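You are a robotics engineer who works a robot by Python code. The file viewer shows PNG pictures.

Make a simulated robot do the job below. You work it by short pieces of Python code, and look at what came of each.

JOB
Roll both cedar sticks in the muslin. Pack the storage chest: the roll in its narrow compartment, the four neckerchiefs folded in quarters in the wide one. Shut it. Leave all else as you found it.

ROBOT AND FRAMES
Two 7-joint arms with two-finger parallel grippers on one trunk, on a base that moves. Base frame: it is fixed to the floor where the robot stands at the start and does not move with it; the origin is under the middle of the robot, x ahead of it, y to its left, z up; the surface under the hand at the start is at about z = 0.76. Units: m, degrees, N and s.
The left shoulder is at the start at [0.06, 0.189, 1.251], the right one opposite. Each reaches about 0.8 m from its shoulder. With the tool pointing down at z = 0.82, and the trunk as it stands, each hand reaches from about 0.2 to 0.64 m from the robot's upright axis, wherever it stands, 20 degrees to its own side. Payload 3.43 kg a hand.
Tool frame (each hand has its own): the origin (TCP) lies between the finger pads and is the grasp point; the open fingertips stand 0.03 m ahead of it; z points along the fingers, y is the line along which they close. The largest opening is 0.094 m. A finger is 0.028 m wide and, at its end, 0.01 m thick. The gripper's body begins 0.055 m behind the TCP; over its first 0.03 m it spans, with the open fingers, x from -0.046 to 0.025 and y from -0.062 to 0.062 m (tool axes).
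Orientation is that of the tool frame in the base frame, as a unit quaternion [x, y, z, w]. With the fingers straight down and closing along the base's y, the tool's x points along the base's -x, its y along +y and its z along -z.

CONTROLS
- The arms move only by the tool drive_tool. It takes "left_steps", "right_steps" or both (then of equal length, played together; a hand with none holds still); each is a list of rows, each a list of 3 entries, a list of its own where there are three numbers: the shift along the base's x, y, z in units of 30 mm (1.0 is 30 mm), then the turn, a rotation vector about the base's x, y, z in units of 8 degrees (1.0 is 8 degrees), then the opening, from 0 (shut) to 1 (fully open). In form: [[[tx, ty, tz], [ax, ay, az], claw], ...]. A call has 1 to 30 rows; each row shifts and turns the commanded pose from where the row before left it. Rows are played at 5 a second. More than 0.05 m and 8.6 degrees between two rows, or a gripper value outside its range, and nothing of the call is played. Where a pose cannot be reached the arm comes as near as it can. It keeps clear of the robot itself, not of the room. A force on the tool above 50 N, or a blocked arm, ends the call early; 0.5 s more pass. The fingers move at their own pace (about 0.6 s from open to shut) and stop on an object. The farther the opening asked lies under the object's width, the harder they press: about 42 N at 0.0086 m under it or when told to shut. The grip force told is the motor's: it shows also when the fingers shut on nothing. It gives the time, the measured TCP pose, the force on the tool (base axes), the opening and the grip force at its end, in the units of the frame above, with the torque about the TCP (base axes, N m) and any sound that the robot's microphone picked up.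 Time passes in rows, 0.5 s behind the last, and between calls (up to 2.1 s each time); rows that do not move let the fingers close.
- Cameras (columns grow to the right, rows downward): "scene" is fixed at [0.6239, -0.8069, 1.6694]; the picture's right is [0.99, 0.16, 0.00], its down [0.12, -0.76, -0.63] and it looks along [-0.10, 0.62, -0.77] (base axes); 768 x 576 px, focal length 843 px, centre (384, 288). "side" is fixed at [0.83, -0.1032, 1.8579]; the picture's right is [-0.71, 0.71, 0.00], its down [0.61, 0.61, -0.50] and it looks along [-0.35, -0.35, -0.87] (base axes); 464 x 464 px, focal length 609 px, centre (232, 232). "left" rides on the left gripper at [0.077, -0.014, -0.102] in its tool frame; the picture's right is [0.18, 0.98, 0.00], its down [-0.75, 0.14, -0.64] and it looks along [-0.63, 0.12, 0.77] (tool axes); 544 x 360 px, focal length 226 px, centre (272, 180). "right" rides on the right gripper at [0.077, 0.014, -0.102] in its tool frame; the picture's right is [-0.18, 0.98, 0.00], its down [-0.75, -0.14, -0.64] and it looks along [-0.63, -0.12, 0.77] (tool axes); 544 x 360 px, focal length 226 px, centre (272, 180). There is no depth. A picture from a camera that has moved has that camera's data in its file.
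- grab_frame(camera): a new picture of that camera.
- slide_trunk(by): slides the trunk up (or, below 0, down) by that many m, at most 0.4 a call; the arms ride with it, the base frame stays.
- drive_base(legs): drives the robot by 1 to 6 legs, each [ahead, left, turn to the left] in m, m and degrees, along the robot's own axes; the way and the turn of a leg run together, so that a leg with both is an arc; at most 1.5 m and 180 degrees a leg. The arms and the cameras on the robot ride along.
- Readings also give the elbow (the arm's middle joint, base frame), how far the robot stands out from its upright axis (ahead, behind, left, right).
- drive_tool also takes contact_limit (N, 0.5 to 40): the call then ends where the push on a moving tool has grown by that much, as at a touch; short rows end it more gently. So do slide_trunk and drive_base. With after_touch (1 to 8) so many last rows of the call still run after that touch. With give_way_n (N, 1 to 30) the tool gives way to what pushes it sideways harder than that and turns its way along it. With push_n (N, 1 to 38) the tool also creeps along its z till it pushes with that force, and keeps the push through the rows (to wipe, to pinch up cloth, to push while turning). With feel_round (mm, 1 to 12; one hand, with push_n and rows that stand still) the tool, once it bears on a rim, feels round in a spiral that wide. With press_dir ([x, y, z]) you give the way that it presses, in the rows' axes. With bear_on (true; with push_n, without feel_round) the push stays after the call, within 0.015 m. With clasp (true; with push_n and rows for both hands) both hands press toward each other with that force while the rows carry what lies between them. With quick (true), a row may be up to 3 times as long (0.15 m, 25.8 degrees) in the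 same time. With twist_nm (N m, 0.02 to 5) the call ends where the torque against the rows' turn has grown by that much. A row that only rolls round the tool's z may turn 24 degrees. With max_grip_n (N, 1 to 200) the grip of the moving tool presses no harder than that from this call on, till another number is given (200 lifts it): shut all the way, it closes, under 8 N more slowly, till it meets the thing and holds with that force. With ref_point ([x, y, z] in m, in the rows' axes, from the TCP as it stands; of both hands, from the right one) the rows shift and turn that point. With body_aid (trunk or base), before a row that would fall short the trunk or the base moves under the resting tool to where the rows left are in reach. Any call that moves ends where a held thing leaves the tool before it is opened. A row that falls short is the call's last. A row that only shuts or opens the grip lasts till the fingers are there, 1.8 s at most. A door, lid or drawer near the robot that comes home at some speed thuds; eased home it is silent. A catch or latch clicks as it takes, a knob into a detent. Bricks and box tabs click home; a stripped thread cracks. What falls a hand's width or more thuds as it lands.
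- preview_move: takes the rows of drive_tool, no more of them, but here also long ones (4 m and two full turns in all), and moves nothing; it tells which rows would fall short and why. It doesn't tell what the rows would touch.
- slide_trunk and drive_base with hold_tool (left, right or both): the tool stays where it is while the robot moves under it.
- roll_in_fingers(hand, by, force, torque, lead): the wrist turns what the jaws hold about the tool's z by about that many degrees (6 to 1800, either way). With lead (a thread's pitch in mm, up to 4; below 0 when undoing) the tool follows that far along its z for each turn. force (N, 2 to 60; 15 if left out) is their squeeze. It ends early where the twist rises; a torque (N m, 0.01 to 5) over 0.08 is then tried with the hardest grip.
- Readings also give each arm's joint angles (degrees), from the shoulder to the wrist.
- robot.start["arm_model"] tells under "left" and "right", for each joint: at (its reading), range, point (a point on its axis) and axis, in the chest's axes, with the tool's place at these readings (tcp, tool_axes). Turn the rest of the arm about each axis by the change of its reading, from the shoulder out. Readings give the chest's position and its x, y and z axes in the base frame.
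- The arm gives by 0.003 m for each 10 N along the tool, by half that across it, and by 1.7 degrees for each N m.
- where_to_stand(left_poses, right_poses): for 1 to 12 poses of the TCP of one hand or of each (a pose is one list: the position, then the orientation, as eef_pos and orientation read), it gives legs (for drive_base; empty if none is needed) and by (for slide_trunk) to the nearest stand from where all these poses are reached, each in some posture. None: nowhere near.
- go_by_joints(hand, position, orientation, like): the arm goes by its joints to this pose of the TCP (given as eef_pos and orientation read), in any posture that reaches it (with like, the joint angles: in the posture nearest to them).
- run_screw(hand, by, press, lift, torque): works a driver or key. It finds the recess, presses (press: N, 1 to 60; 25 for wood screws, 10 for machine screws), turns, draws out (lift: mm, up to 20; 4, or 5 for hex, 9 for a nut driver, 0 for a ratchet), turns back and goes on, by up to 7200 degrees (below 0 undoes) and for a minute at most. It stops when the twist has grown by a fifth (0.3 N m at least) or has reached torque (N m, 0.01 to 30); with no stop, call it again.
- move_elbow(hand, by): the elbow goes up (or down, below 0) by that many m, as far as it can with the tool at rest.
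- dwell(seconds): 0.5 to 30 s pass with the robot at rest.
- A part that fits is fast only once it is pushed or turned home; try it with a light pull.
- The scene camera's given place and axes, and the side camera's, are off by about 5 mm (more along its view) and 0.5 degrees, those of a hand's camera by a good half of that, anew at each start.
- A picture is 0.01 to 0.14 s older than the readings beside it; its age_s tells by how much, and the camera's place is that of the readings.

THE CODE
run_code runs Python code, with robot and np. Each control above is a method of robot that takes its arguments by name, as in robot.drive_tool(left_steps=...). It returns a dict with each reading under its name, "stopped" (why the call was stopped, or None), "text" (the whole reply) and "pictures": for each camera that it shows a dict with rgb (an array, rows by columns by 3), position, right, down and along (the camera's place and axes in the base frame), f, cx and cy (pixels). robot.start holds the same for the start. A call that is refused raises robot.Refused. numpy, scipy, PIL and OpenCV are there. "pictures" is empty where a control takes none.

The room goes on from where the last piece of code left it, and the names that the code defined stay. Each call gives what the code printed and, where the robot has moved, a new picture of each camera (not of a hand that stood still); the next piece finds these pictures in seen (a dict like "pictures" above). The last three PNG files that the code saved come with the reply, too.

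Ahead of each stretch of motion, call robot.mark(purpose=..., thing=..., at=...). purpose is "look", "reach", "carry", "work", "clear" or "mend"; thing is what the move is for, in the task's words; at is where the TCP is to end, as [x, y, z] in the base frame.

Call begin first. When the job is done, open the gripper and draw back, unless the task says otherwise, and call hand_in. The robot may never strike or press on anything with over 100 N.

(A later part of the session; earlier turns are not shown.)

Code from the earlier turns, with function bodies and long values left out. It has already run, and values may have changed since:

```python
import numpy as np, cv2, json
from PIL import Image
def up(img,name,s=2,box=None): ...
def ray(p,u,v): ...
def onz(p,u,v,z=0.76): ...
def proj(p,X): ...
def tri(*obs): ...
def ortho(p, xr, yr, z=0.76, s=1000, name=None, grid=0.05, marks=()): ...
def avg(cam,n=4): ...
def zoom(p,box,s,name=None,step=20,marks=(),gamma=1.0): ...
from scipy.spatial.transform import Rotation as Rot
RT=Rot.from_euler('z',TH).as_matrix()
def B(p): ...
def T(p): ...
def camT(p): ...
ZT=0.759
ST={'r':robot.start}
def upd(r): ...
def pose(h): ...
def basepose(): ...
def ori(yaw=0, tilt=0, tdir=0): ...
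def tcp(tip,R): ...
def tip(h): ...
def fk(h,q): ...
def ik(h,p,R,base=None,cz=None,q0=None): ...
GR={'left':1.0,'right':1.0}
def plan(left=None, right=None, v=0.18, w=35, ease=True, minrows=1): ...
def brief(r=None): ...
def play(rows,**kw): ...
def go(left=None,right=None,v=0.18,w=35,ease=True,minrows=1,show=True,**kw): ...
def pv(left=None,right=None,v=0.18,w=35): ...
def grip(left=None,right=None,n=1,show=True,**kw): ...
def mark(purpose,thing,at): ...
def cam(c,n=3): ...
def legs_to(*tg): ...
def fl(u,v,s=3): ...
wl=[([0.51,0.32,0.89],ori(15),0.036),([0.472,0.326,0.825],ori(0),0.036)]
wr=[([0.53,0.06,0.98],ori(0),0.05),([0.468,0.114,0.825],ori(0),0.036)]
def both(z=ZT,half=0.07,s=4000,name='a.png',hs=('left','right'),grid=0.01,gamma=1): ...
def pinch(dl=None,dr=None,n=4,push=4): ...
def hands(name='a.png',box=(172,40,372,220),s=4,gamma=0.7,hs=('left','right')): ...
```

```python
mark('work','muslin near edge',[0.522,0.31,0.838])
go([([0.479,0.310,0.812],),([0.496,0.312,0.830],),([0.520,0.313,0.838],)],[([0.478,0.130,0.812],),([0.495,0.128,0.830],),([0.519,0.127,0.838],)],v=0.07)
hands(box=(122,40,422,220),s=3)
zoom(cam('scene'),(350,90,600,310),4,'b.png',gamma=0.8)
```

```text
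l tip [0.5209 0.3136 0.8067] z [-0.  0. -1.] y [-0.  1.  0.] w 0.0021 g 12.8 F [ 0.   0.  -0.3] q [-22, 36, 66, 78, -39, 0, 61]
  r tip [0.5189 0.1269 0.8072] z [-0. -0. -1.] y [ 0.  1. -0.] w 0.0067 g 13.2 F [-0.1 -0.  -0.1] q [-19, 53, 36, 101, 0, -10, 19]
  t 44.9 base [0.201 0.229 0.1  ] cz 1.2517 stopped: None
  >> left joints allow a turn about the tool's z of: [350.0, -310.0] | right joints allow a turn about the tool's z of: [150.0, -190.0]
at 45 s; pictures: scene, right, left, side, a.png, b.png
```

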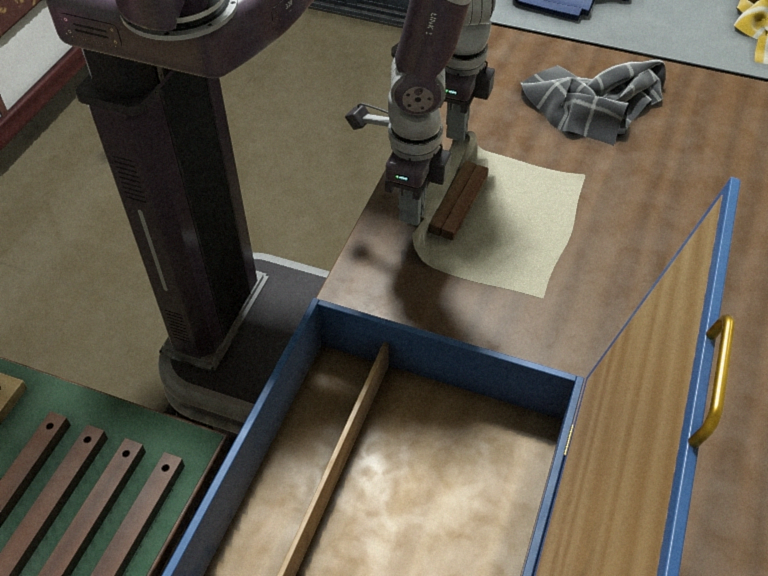

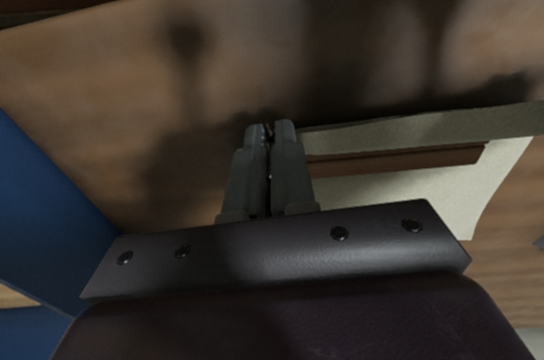

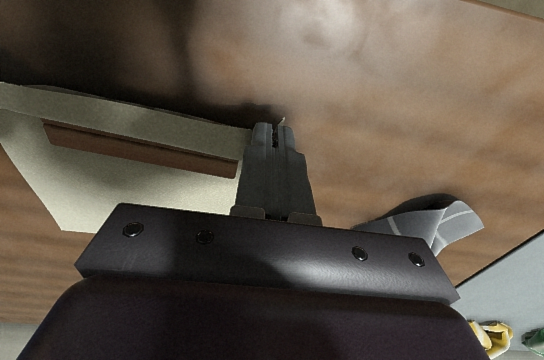

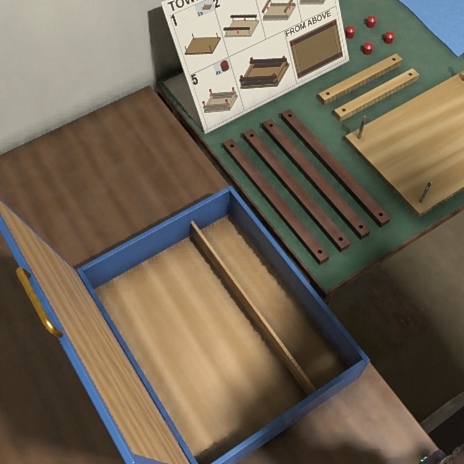

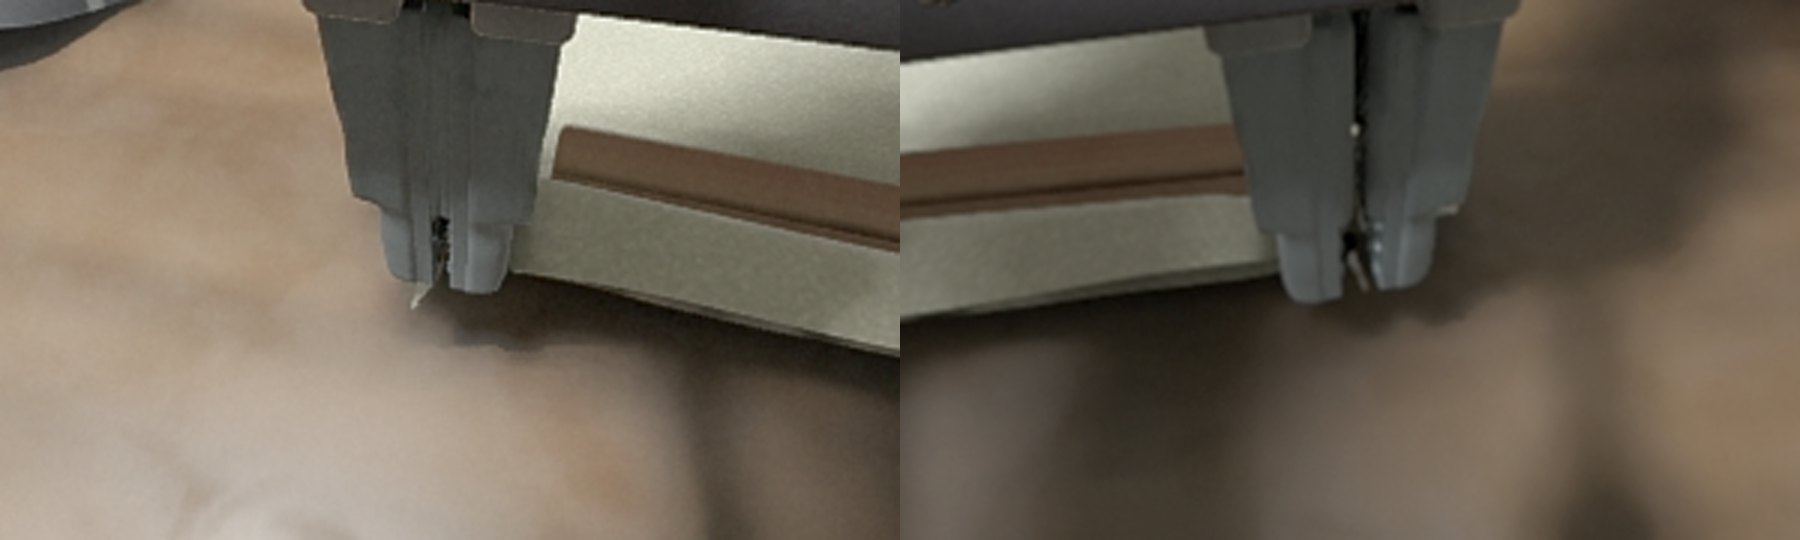

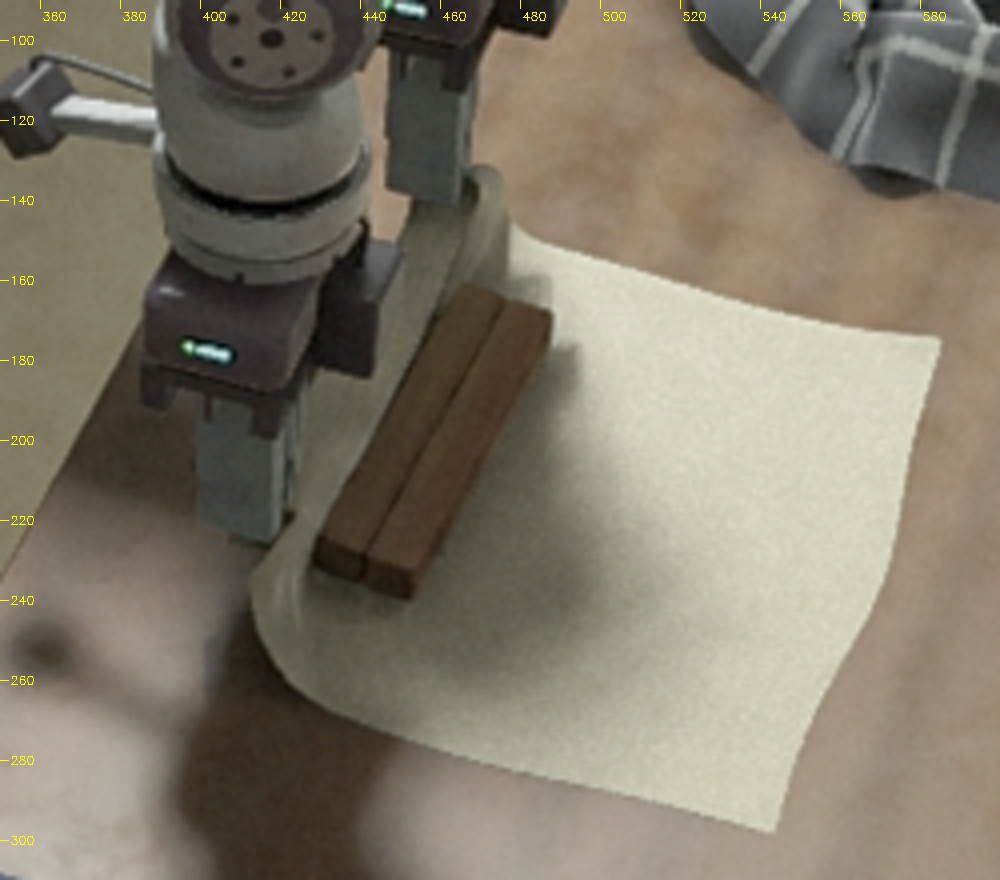

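```python
def W(t,R,g=None): return (tcp(t,R),R,g)
wl=[W([0.542,0.314,0.804],ori(0,-14)),W([0.562,0.314,0.794],ori(0,-30))]
wr=[W([0.541,0.126,0.804],ori(0,-14)),W([0.561,0.126,0.794],ori(0,-30))]
pv(wl,wr)
mark('work','muslin near edge',[0.577,0.314,0.82])
go(wl,wr,v=0.06,w=25)
hands(box=(122,40,422,220),s=3)
zoom(cam('scene'),(380,90,630,310),4,'b.png',gamma=0.8)
```

```text
6 rows: every row is in reach
  l tip [0.5621 0.3131 0.7942] z [-0.49 -0.01 -0.87] y [ 0.    1.   -0.01] w 0.0021 g 12.5 F [-0.3 -0.2  0.5] q [-14, 69, 37, 52, 9, 52, 6]
  r tip [0.5604 0.1255 0.7921] z [-0.46  0.09 -0.88] y [-0.01  0.99  0.11] w 0.0017 g 41.9 F [ 0.3  0.4 -0.2] q [-9, 90, -13, 91, -165, -39, 173]
  t 49.6 base [0.201 0.229 0.1  ] cz 1.2564 stopped: None
  >> left joints allow a turn about the tool's z of: [180.0, -160.0] | right joints allow a turn about the tool's z of: [0.0, 0.0]
at 50 s; pictures: scene, right, left, side, a.png, b.png
```

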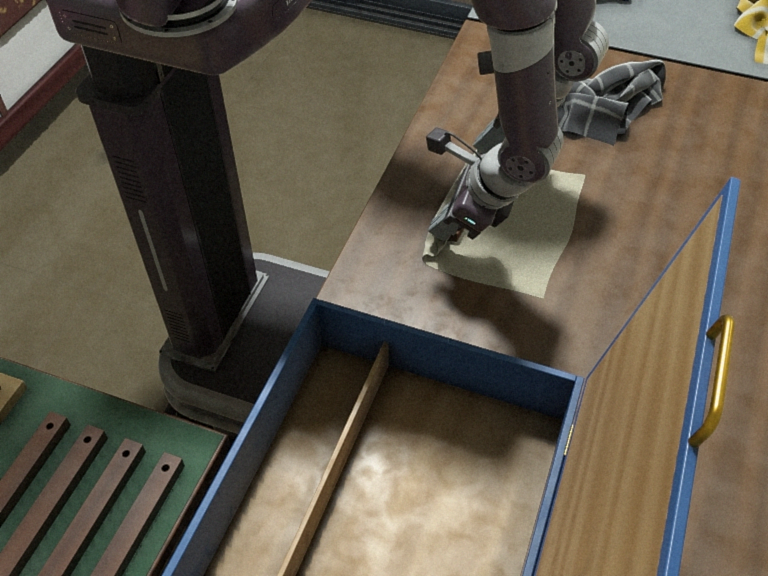

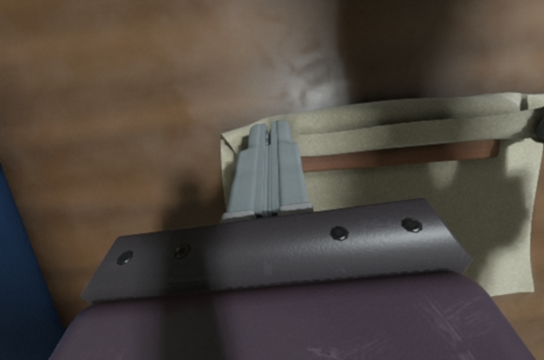

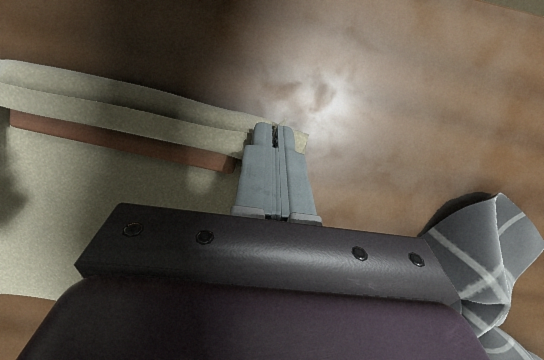

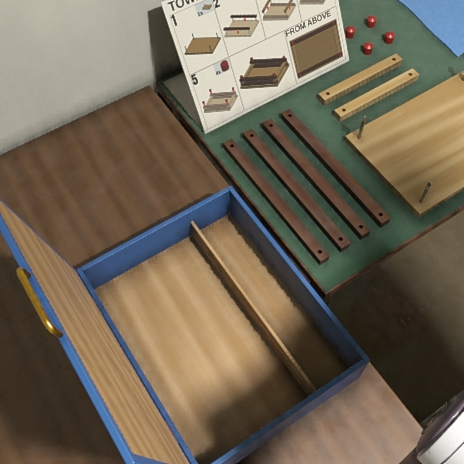

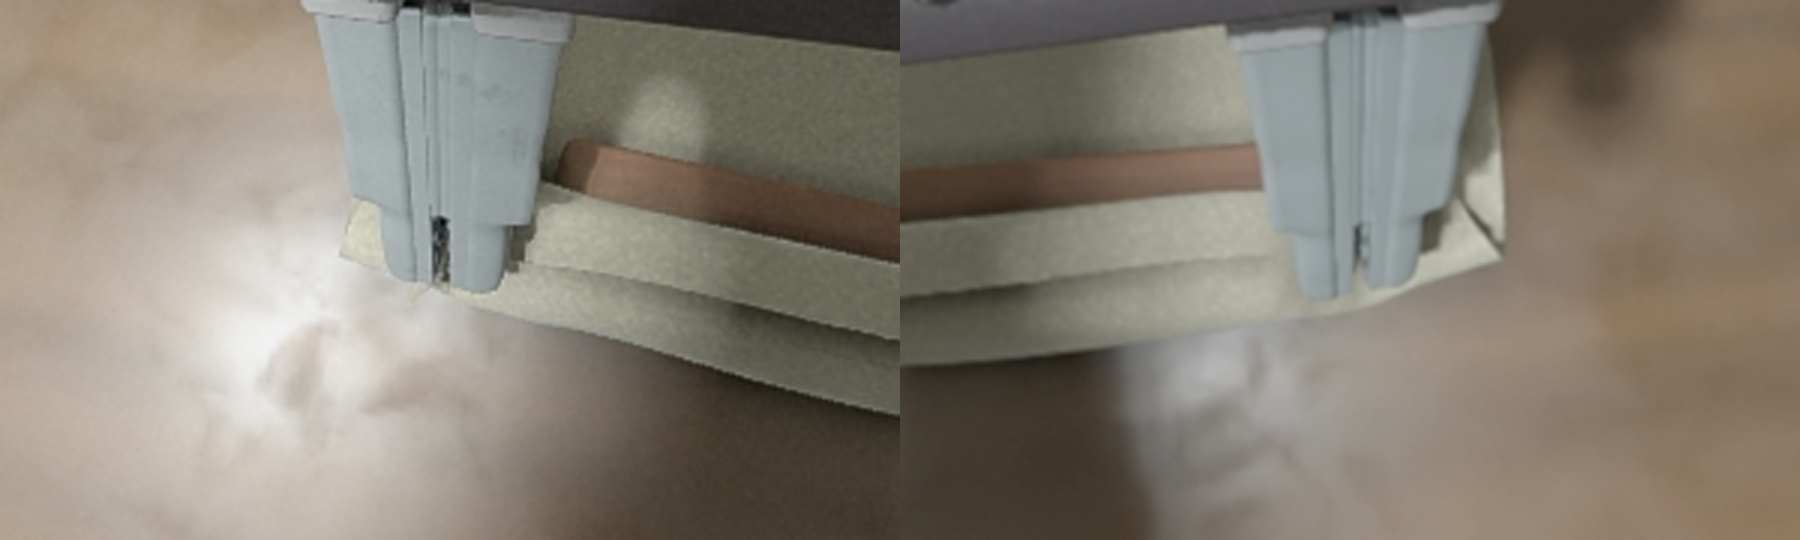

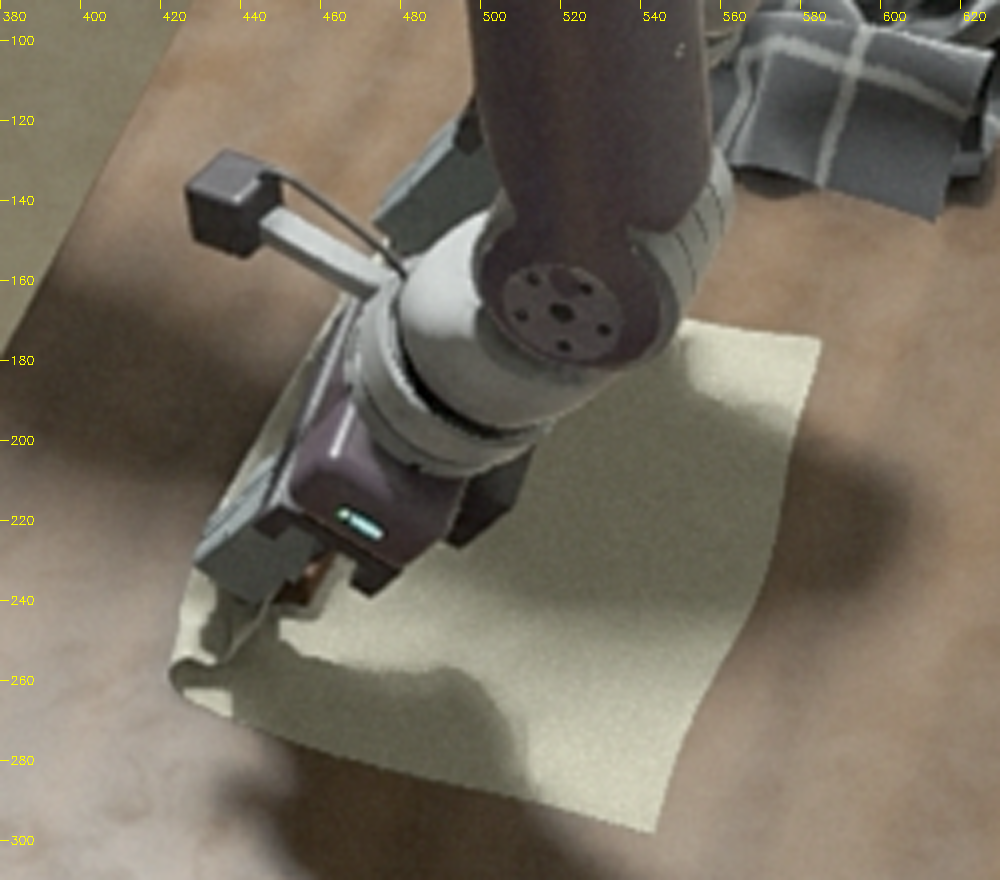

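```python
print(ST['r']['text'])
hands(box=(192,90,352,200),s=6,gamma=0.8)
zoom(cam('scene',6),(410,190,500,280),11,'b.png',gamma=0.8)
```

```text
time: 49.6
left_eef_pos: [0.6261, 0.1974, 0.8203]
left_orientation: [0.096, 0.962, 0.021, -0.255]
left_force: [-0.3, -0.1, 0.5]
left_moment: [-0.04, -0.03, 0.01]
left_width: 0.0021
left_grip_force: 12.5
left_joint angles: [-13.7, 69.2, 36.6, 51.6, 8.9, 51.7, 5.9]
left_elbow: [0.601, 0.2359, 1.2359]
right_eef_pos: [0.5871, 0.0109, 0.8186]
right_orientation: [0.074, 0.967, 0.074, -0.23]
right_force: [0.4, 0.3, -0.2]
right_moment: [-0.01, 0.06, -0.01]
right_width: 0.0017
right_grip_force: 41.9
right_joint angles: [-9.3, 89.8, -12.6, 91.0, -165.0, -39.2, 173.2]
right_elbow: [0.5849, -0.0221, 1.259]
left joints allow a turn about the tool's z of: [180.0, -160.0]
right joints allow a turn about the tool's z of: [0.0, 0.0]
trunk travel left (down, up): [-0.829, 0.161]
robot x, y, heading: [0.2414, 0.1861, -10.9]
stands out: [0.53, 0.25, 0.27, 0.26]
chest position: [0.2441, 0.1836, 1.2564]
chest axes: [[0.9817, -0.1902, -0.0023], [0.1902, 0.9817, 0.0001], [0.0023, -0.0006, 1.0]]
at 50 s; pictures: a.png, b.png
```

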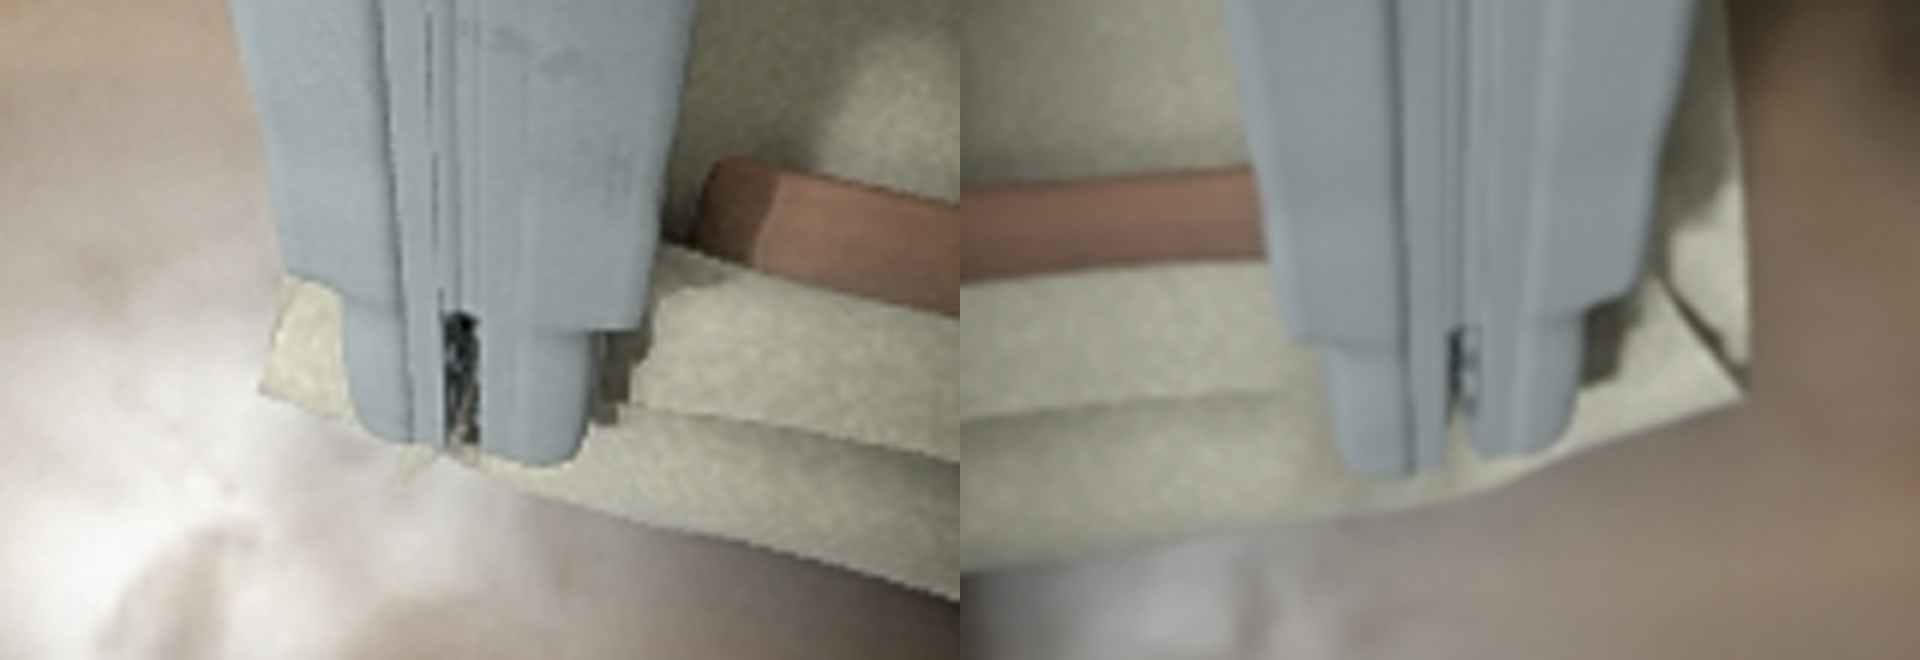

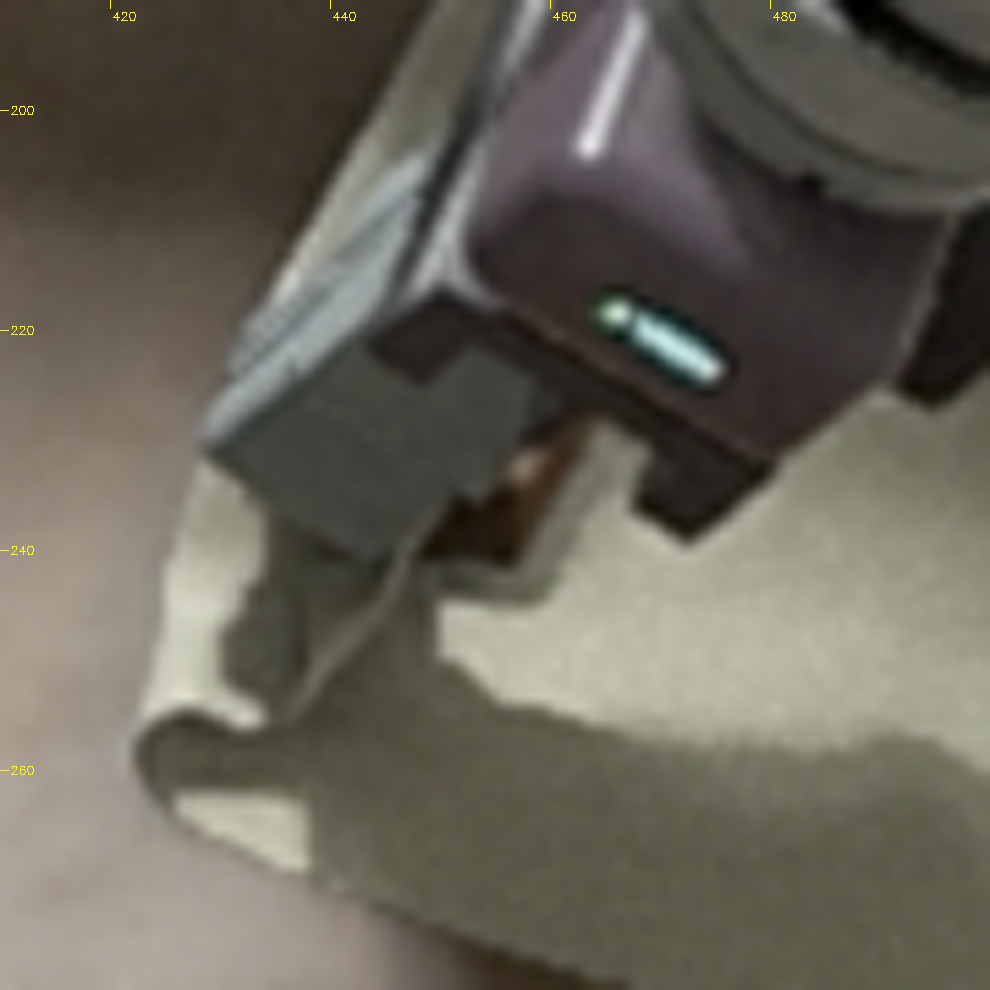

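```python
mark('clear','muslin near edge',[0.62,0.32,0.90])
grip(left=0.03,right=0.03,show=False)
pl,Rl=pose('left'); pr,Rr=pose('right')
go([(pl+[0.015,0.003,0.03],),W([0.61,0.32,0.87],ori(0,-15))],[(pr+[0.015,-0.003,0.03],),(pr+[0.04,-0.01,0.075],)],v=0.1)
L3=cam('left'); R3=cam('right')
a=ortho(L3,(0.48,0.76),(0.06,0.38),z=0.775,s=2500,grid=0.02); b=ortho(R3,(0.48,0.76),(0.06,0.38),z=0.775,s=2500,grid=0.02)
Image.fromarray(np.hstack([a,b])).save('a.png')
zoom(cam('scene'),(380,110,630,310),5,'b.png',gamma=0.8)
```

```text
l tip [0.5655 0.3142 0.8018] z [-0.5  -0.01 -0.87] y [ 0.    1.   -0.01] w 0.03 g 0.1 F [ 0.3 -0.1  0.5] q [-14, 68, 36, 52, 9, 52, 6]
  r tip [0.5603 0.125  0.7923] z [-0.46  0.09 -0.88] y [-0.01  0.99  0.11] w 0.0296 g 0.0 F [ 0.4  0.2 -0.1] q [-9, 90, -13, 91, -165, -39, 173]
  t 50.8 base [0.201 0.229 0.1  ] cz 1.2563 stopped: None
  >> right hand out of reach, approached as far as the arm can: row 1 (row 1: joint 5, 7 at its end (1 is at the shoulder); short by 0.009 m and 0.0 degrees) | left joints allow a turn about the tool's z of: [180.0, -160.0] | right joints allow a turn about the tool's z of: [0.0, 0.0]
at 51 s; pictures: scene, right, left, side, a.png, b.png
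```

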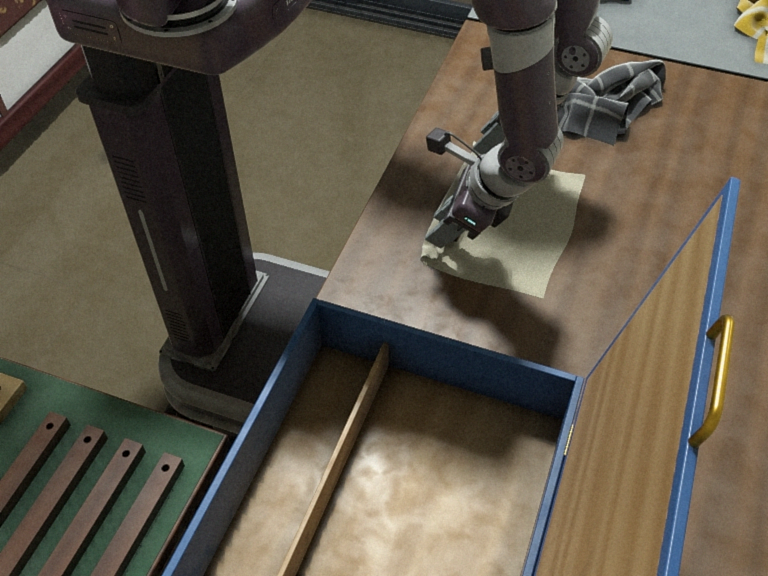

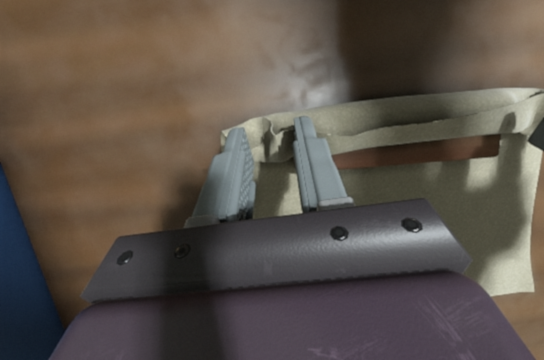

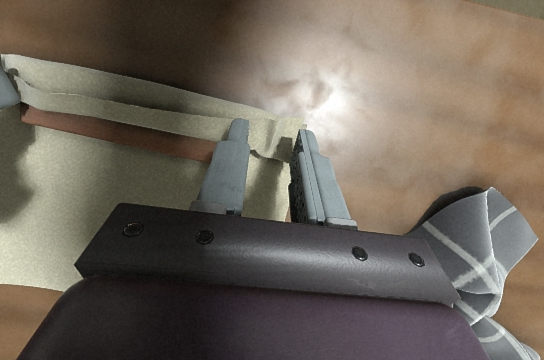

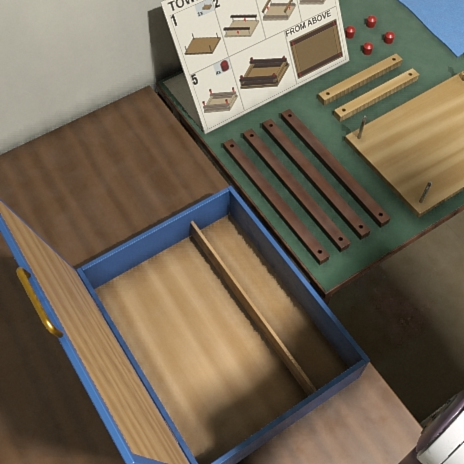

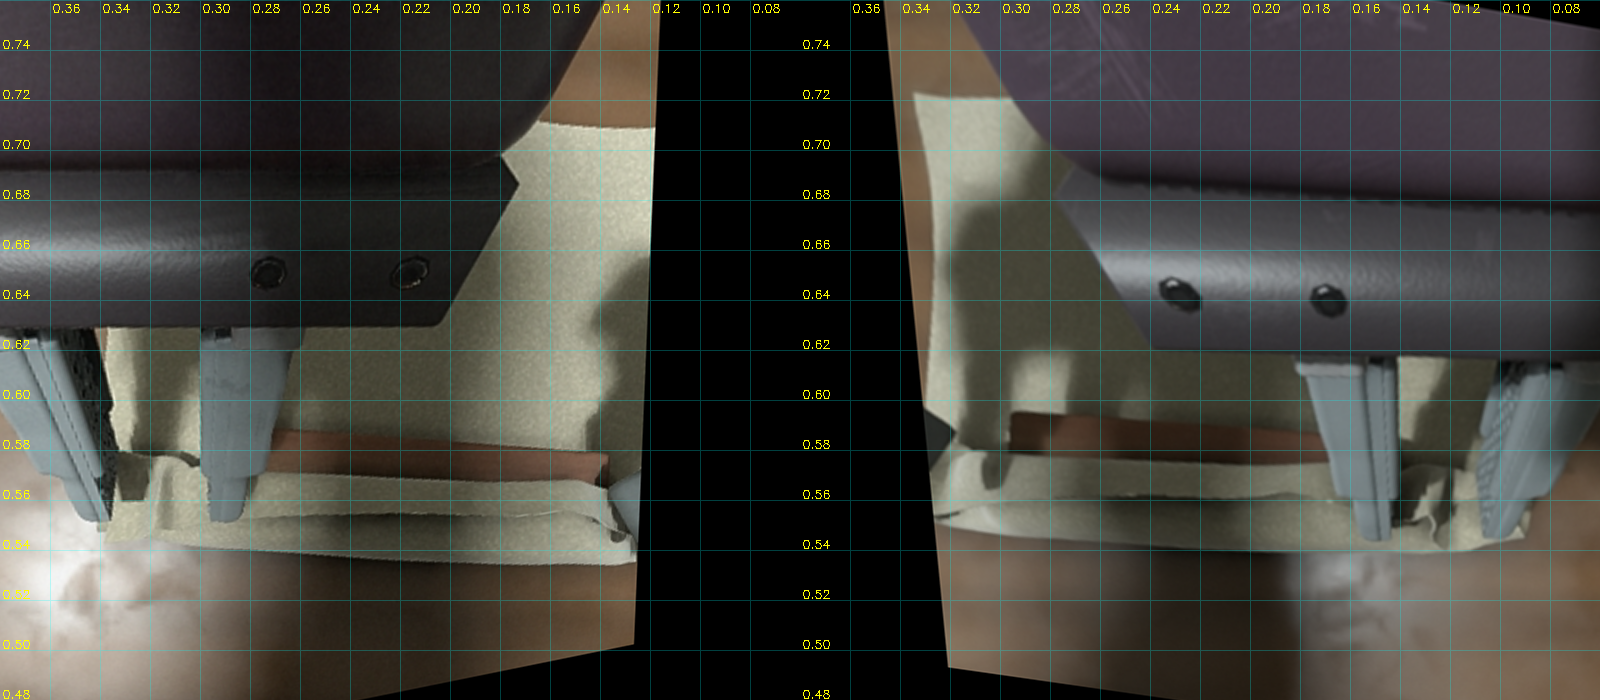

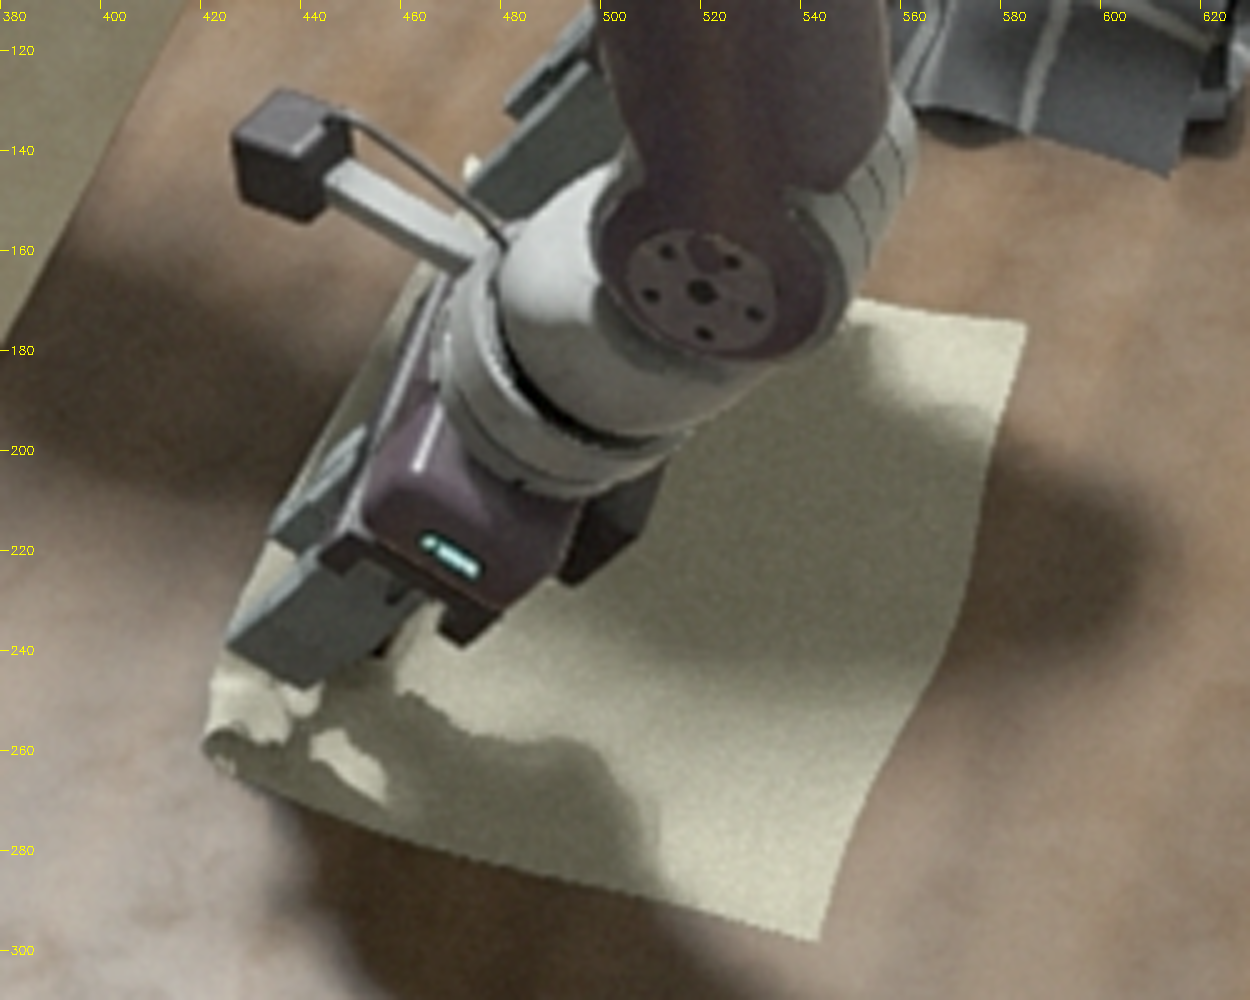

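```python
def fkT(h,q):
    b=basepose(); Rb=Rot.from_euler('z',b[2],degrees=True).as_matrix(); c=T(ST['r']['chest position'])
    p,R,pts=fk(h,q); return Rb@p+c, Rb@R
q=np.array(ST['r']['right_joint angles']); print(fkT('right',q)[0],pose('right')[0])
q2=q+np.array([0,-10,0,5,18,3,-16]); p2,R2=fkT('right',q2); print(p2,R2)
pr,Rr=pose('right'); pl,Rl=pose('left')
wr=[(pr+[0.012,-0.008,0.035],Rot.from_rotvec(Rot.from_matrix(R2@Rr.T).as_rotvec()*0.5).as_matrix()@Rr),(pr+[0.03,-0.025,0.10],R2)]
wl=[(pl+[0.012,0.003,0.025],),W([0.61,0.32,0.87],ori(0,-15))]
pv(wl,wr)
mark('mend','right wrist at its limit',pr+[0.03,-0.025,0.10])
go(wl,wr,v=0.1)
```

```text
[0.5751 0.1237 0.8203] [0.5741 0.1223 0.8188]
[0.6266 0.165  0.8782] [[-0.9574  0.0068 -0.289 ]
 [-0.0769  0.9576  0.2777]
 [ 0.2786  0.2881 -0.9162]]
5 rows: every row is in reach
  l tip [0.6102 0.3196 0.8704] z [-0.26  0.   -0.97] y [-0.  1.  0.] w 0.03 g 0.0 F [-0.   0.1  0.2] q [-13, 52, 31, 75, 6, 36, 9]
  r tip [0.5966 0.1079 0.8916] z [-0.29  0.28 -0.92] y [0.   0.96 0.29] w 0.0296 g 0.0 F [ 0.3  0.1 -0.4] q [-1, 70, -12, 108, -150, -35, 151]
  t 52.7 base [0.201 0.229 0.1  ] cz 1.2559 stopped: None
  >> left joints allow a turn about the tool's z of: [180.0, -160.0] | right joints allow a turn about the tool's z of: [20.0, -320.0]
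at 53 s; pictures: scene, right, left, side
```

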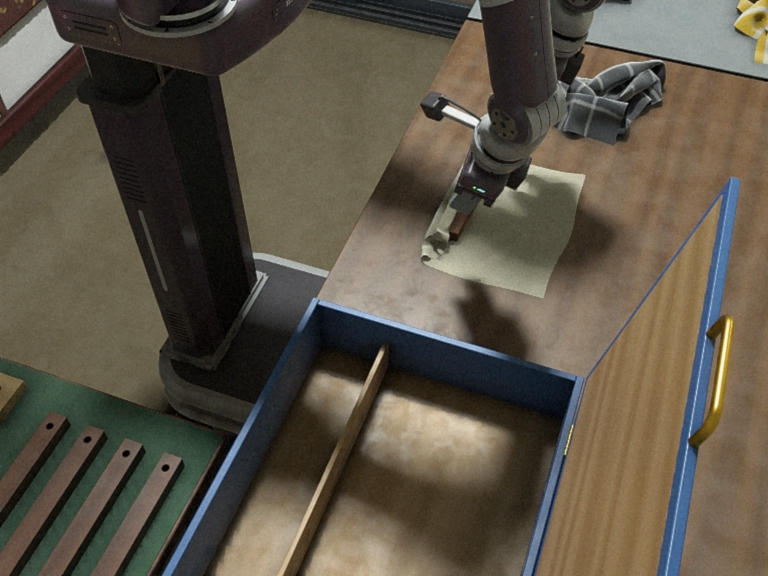

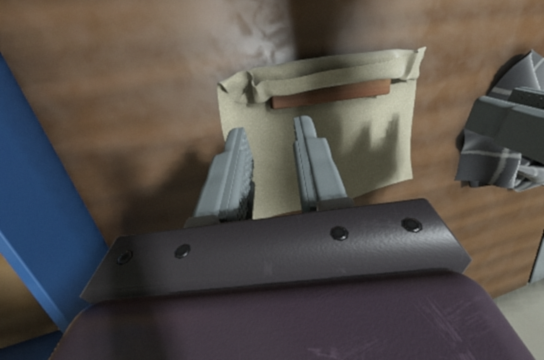

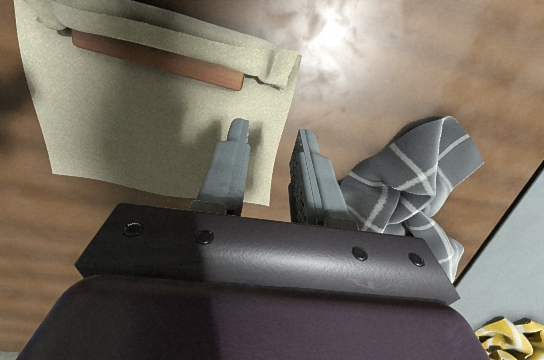

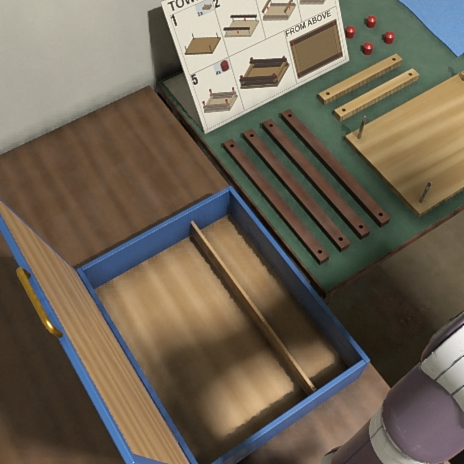

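```python
L3=cam('left'); R3=cam('right')
def byj(h,p,R,like=None):
    if like is None:
        b=basepose(); q0=[0,60,20,80,0,20,0]
        like=ik(h,p,R,q0=q0)[0].tolist()
    print('like',like)
    r=upd(robot.go_by_joints(hand=h,position=B(p).tolist(),orientation=Rot.from_matrix(RT@R).as_quat().tolist(),like=like)); brief(r); return r
mark('reach','muslin far corner',[0.70,0.09,0.92])
byj('right',[0.70,0.09,0.92],ori(0))
S3=cam('scene',6)
a=zoom(L3,(40,0,320,110),6,gamma=0.8); b=zoom(R3,(205,35,435,125),7,gamma=0.8)
Image.fromarray(a).save('a.png'); Image.fromarray(b).save('b.png')
zoom(S3,(410,130,520,280),8,'c.png',gamma=0.8)
```

```text
like [-6.0, 56.0, 18.0, 80.0, 0.0, 25.0, 6.0]
  l tip [0.6101 0.3195 0.8703] z [-0.26  0.   -0.97] y [-0.  1.  0.] w 0.03 g 0.1 F [ 0.1 -0.1  0.2] q [-13, 52, 31, 75, 6, 36, 9]
  r tip [0.7002 0.09   0.8897] z [ 0. -0. -1.] y [ 0.  1. -0.] w 0.0296 g 0.0 F [ 0.2 -0.1 -0.1] q [-7, 71, -12, 99, -1, 22, 8]
  t 55.6 base [0.201 0.229 0.1  ] cz 1.2559 stopped: None
at 56 s; pictures: scene, right, side, a.png, b.png, c.png
```

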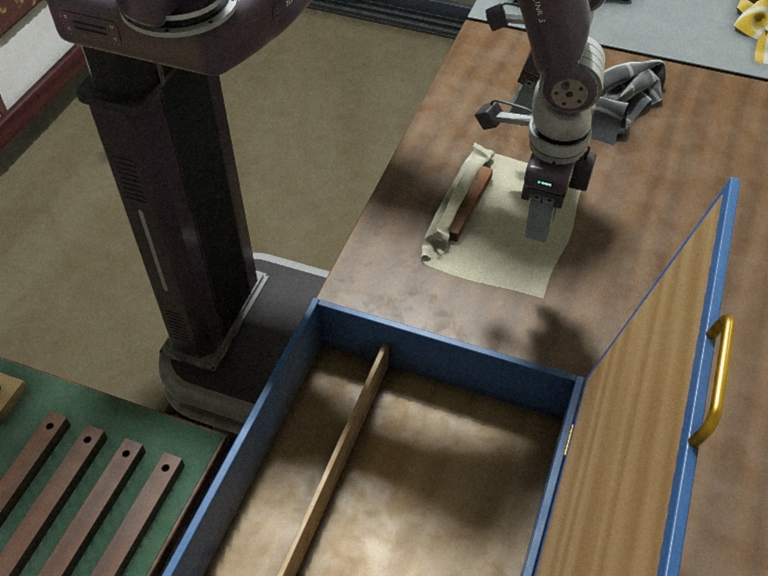

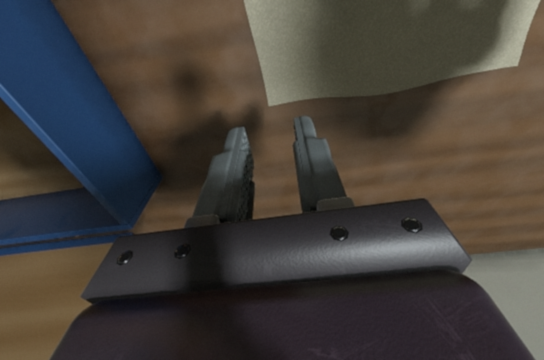

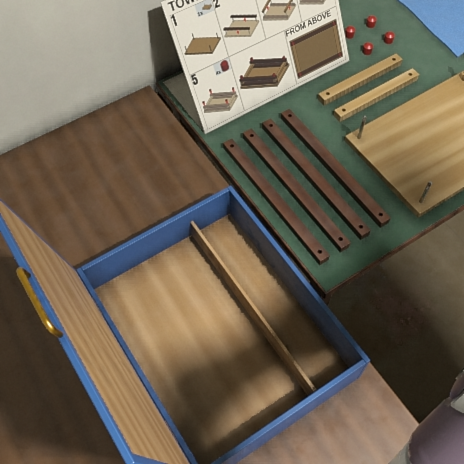

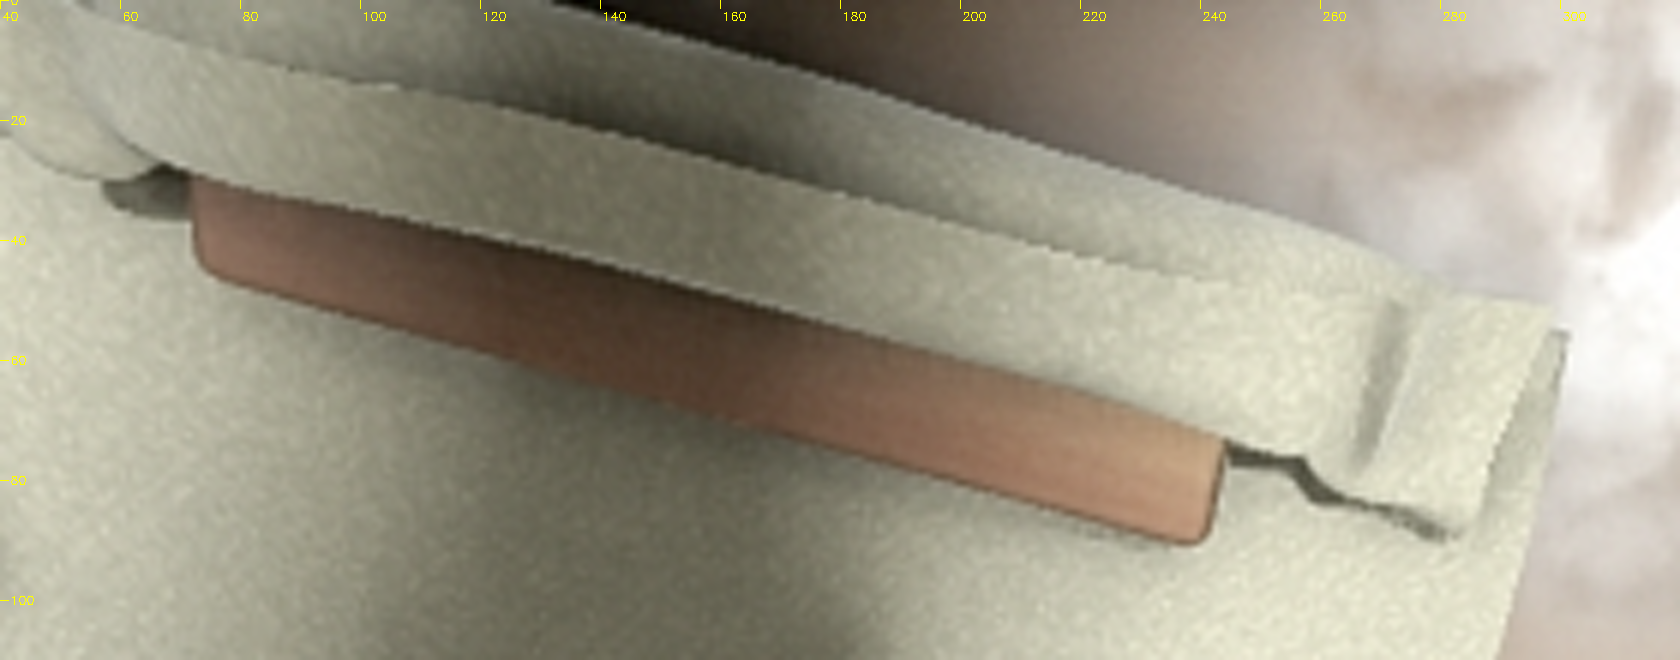

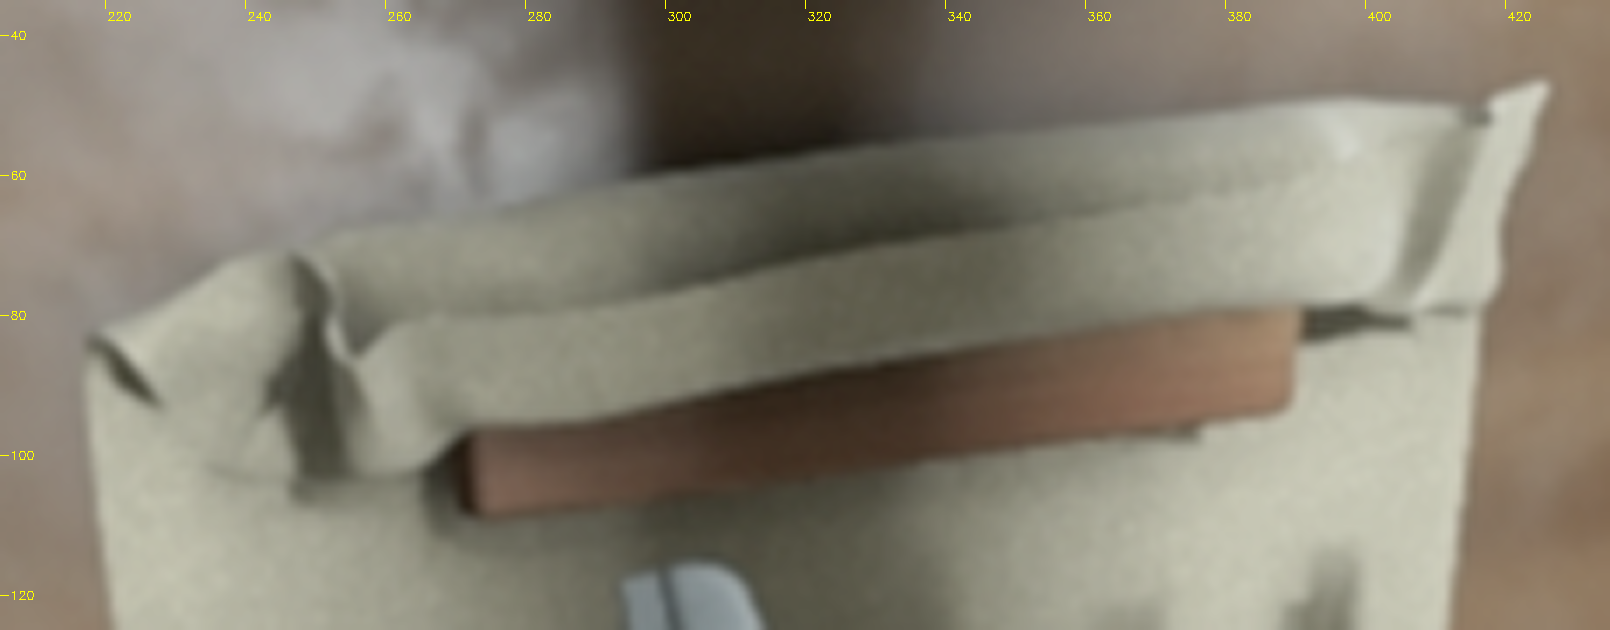

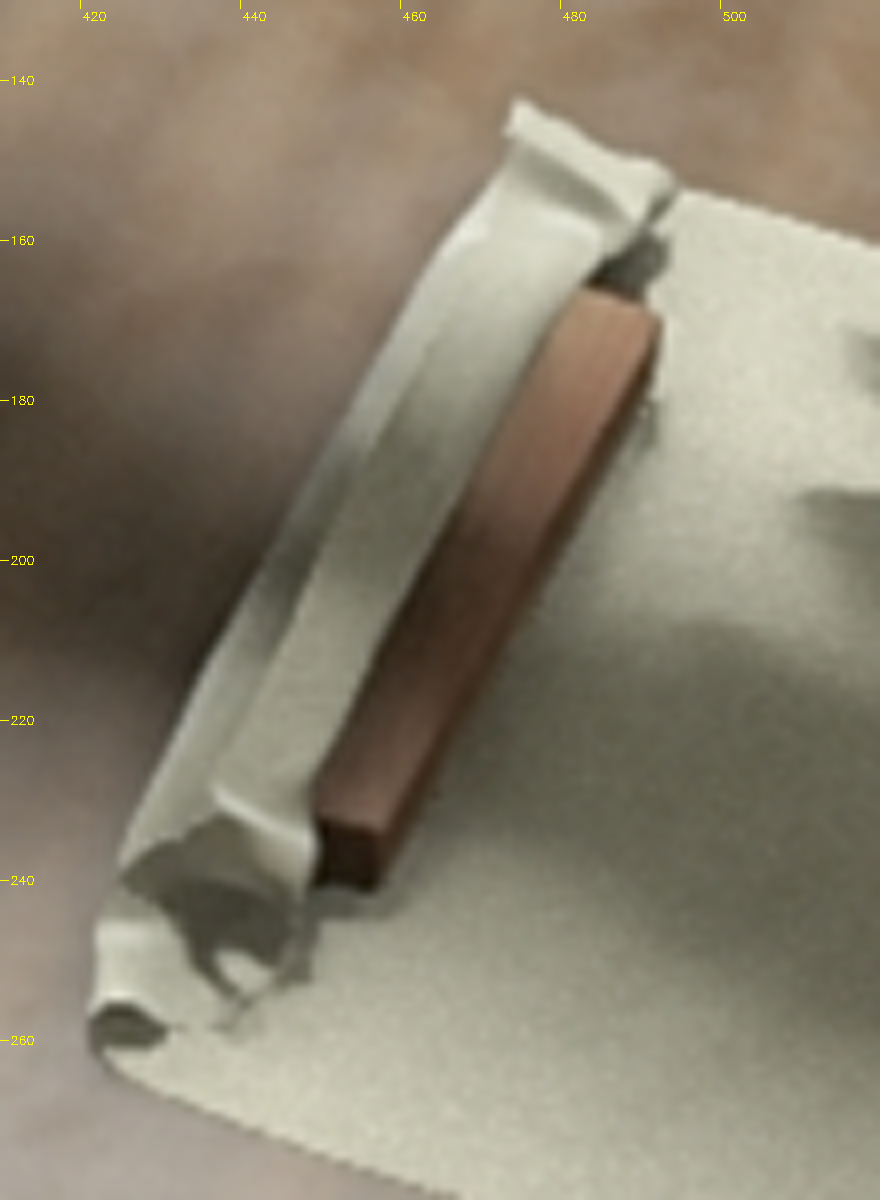

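```python
print('far stick far top edge',onz(L3,76,46,0.781),onz(L3,238,91,0.781))
print('hem fold',onz(L3,72,29,0.785),onz(L3,160,50,0.785),onz(L3,244,73,0.785))
print('hem edge',onz(L3,80,9,0.788),onz(L3,160,28,0.788),onz(L3,240,46,0.788))
print('near bulge',onz(L3,160,7,0.775),onz(L3,240,31,0.775))
def shoulder(h):
    b=basepose(); a=np.radians(b[2]); y=0.189 if h=='left' else -0.189
    return np.array([b[0]+0.059*np.cos(a)-y*np.sin(a),b[1]+0.059*np.sin(a)+y*np.cos(a)])
def az(h,p):
    d=np.asarray(p)[:2]-shoulder(h); return np.degrees(np.arctan2(d[1],d[0]))
def sim(left=None,right=None,v=0.18,w=35):
    rows=plan(left,right,v,w)
    for a,b in rows.items():
        h=a[:-6]; p,R=pose(h); q=np.array(ST['r'][h+'_joint angles']); out=[]
        for i,x in enumerate(b):
            p=p+T(np.array(x[0])*0.03); R=Rot.from_rotvec(T(np.radians(np.array(x[1])*8))).as_matrix()@R
            if i%2==1 or i==len(b)-1:
                q,e,ea=ik(h,p,R,q0=q); out.append((int(q[4]),int(q[5]),int(q[6]))+((e,) if e>2 else ()))
        print(h,out)
wl=[W([0.55,0.26,0.85],ori(0,0),0.06),W([0.515,0.218,0.805],ori(-2),0.075),W([0.522,0.218,0.785],ori(-2),0.075)]
sim(wl); pv(wl)
```

```text
far stick far top edge [0.5778 0.1434 0.781 ] [0.5891 0.2864 0.781 ]
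hem fold [0.5653 0.1451 0.785 ] [0.5675 0.2156 0.785 ] [0.5723 0.2903 0.785 ]
hem edge [0.55   0.1556 0.788 ] [0.5512 0.2171 0.788 ] [0.5517 0.2842 0.788 ]
near bulge [0.5347 0.2125 0.775 ] [0.539  0.2817 0.775 ]
left [(7, 20, 14), (0, 5, 31), (0, 2, 36), (0, 3, 36)]
7 rows: every row is in reach
at 56 s; pictures: scene, side
```

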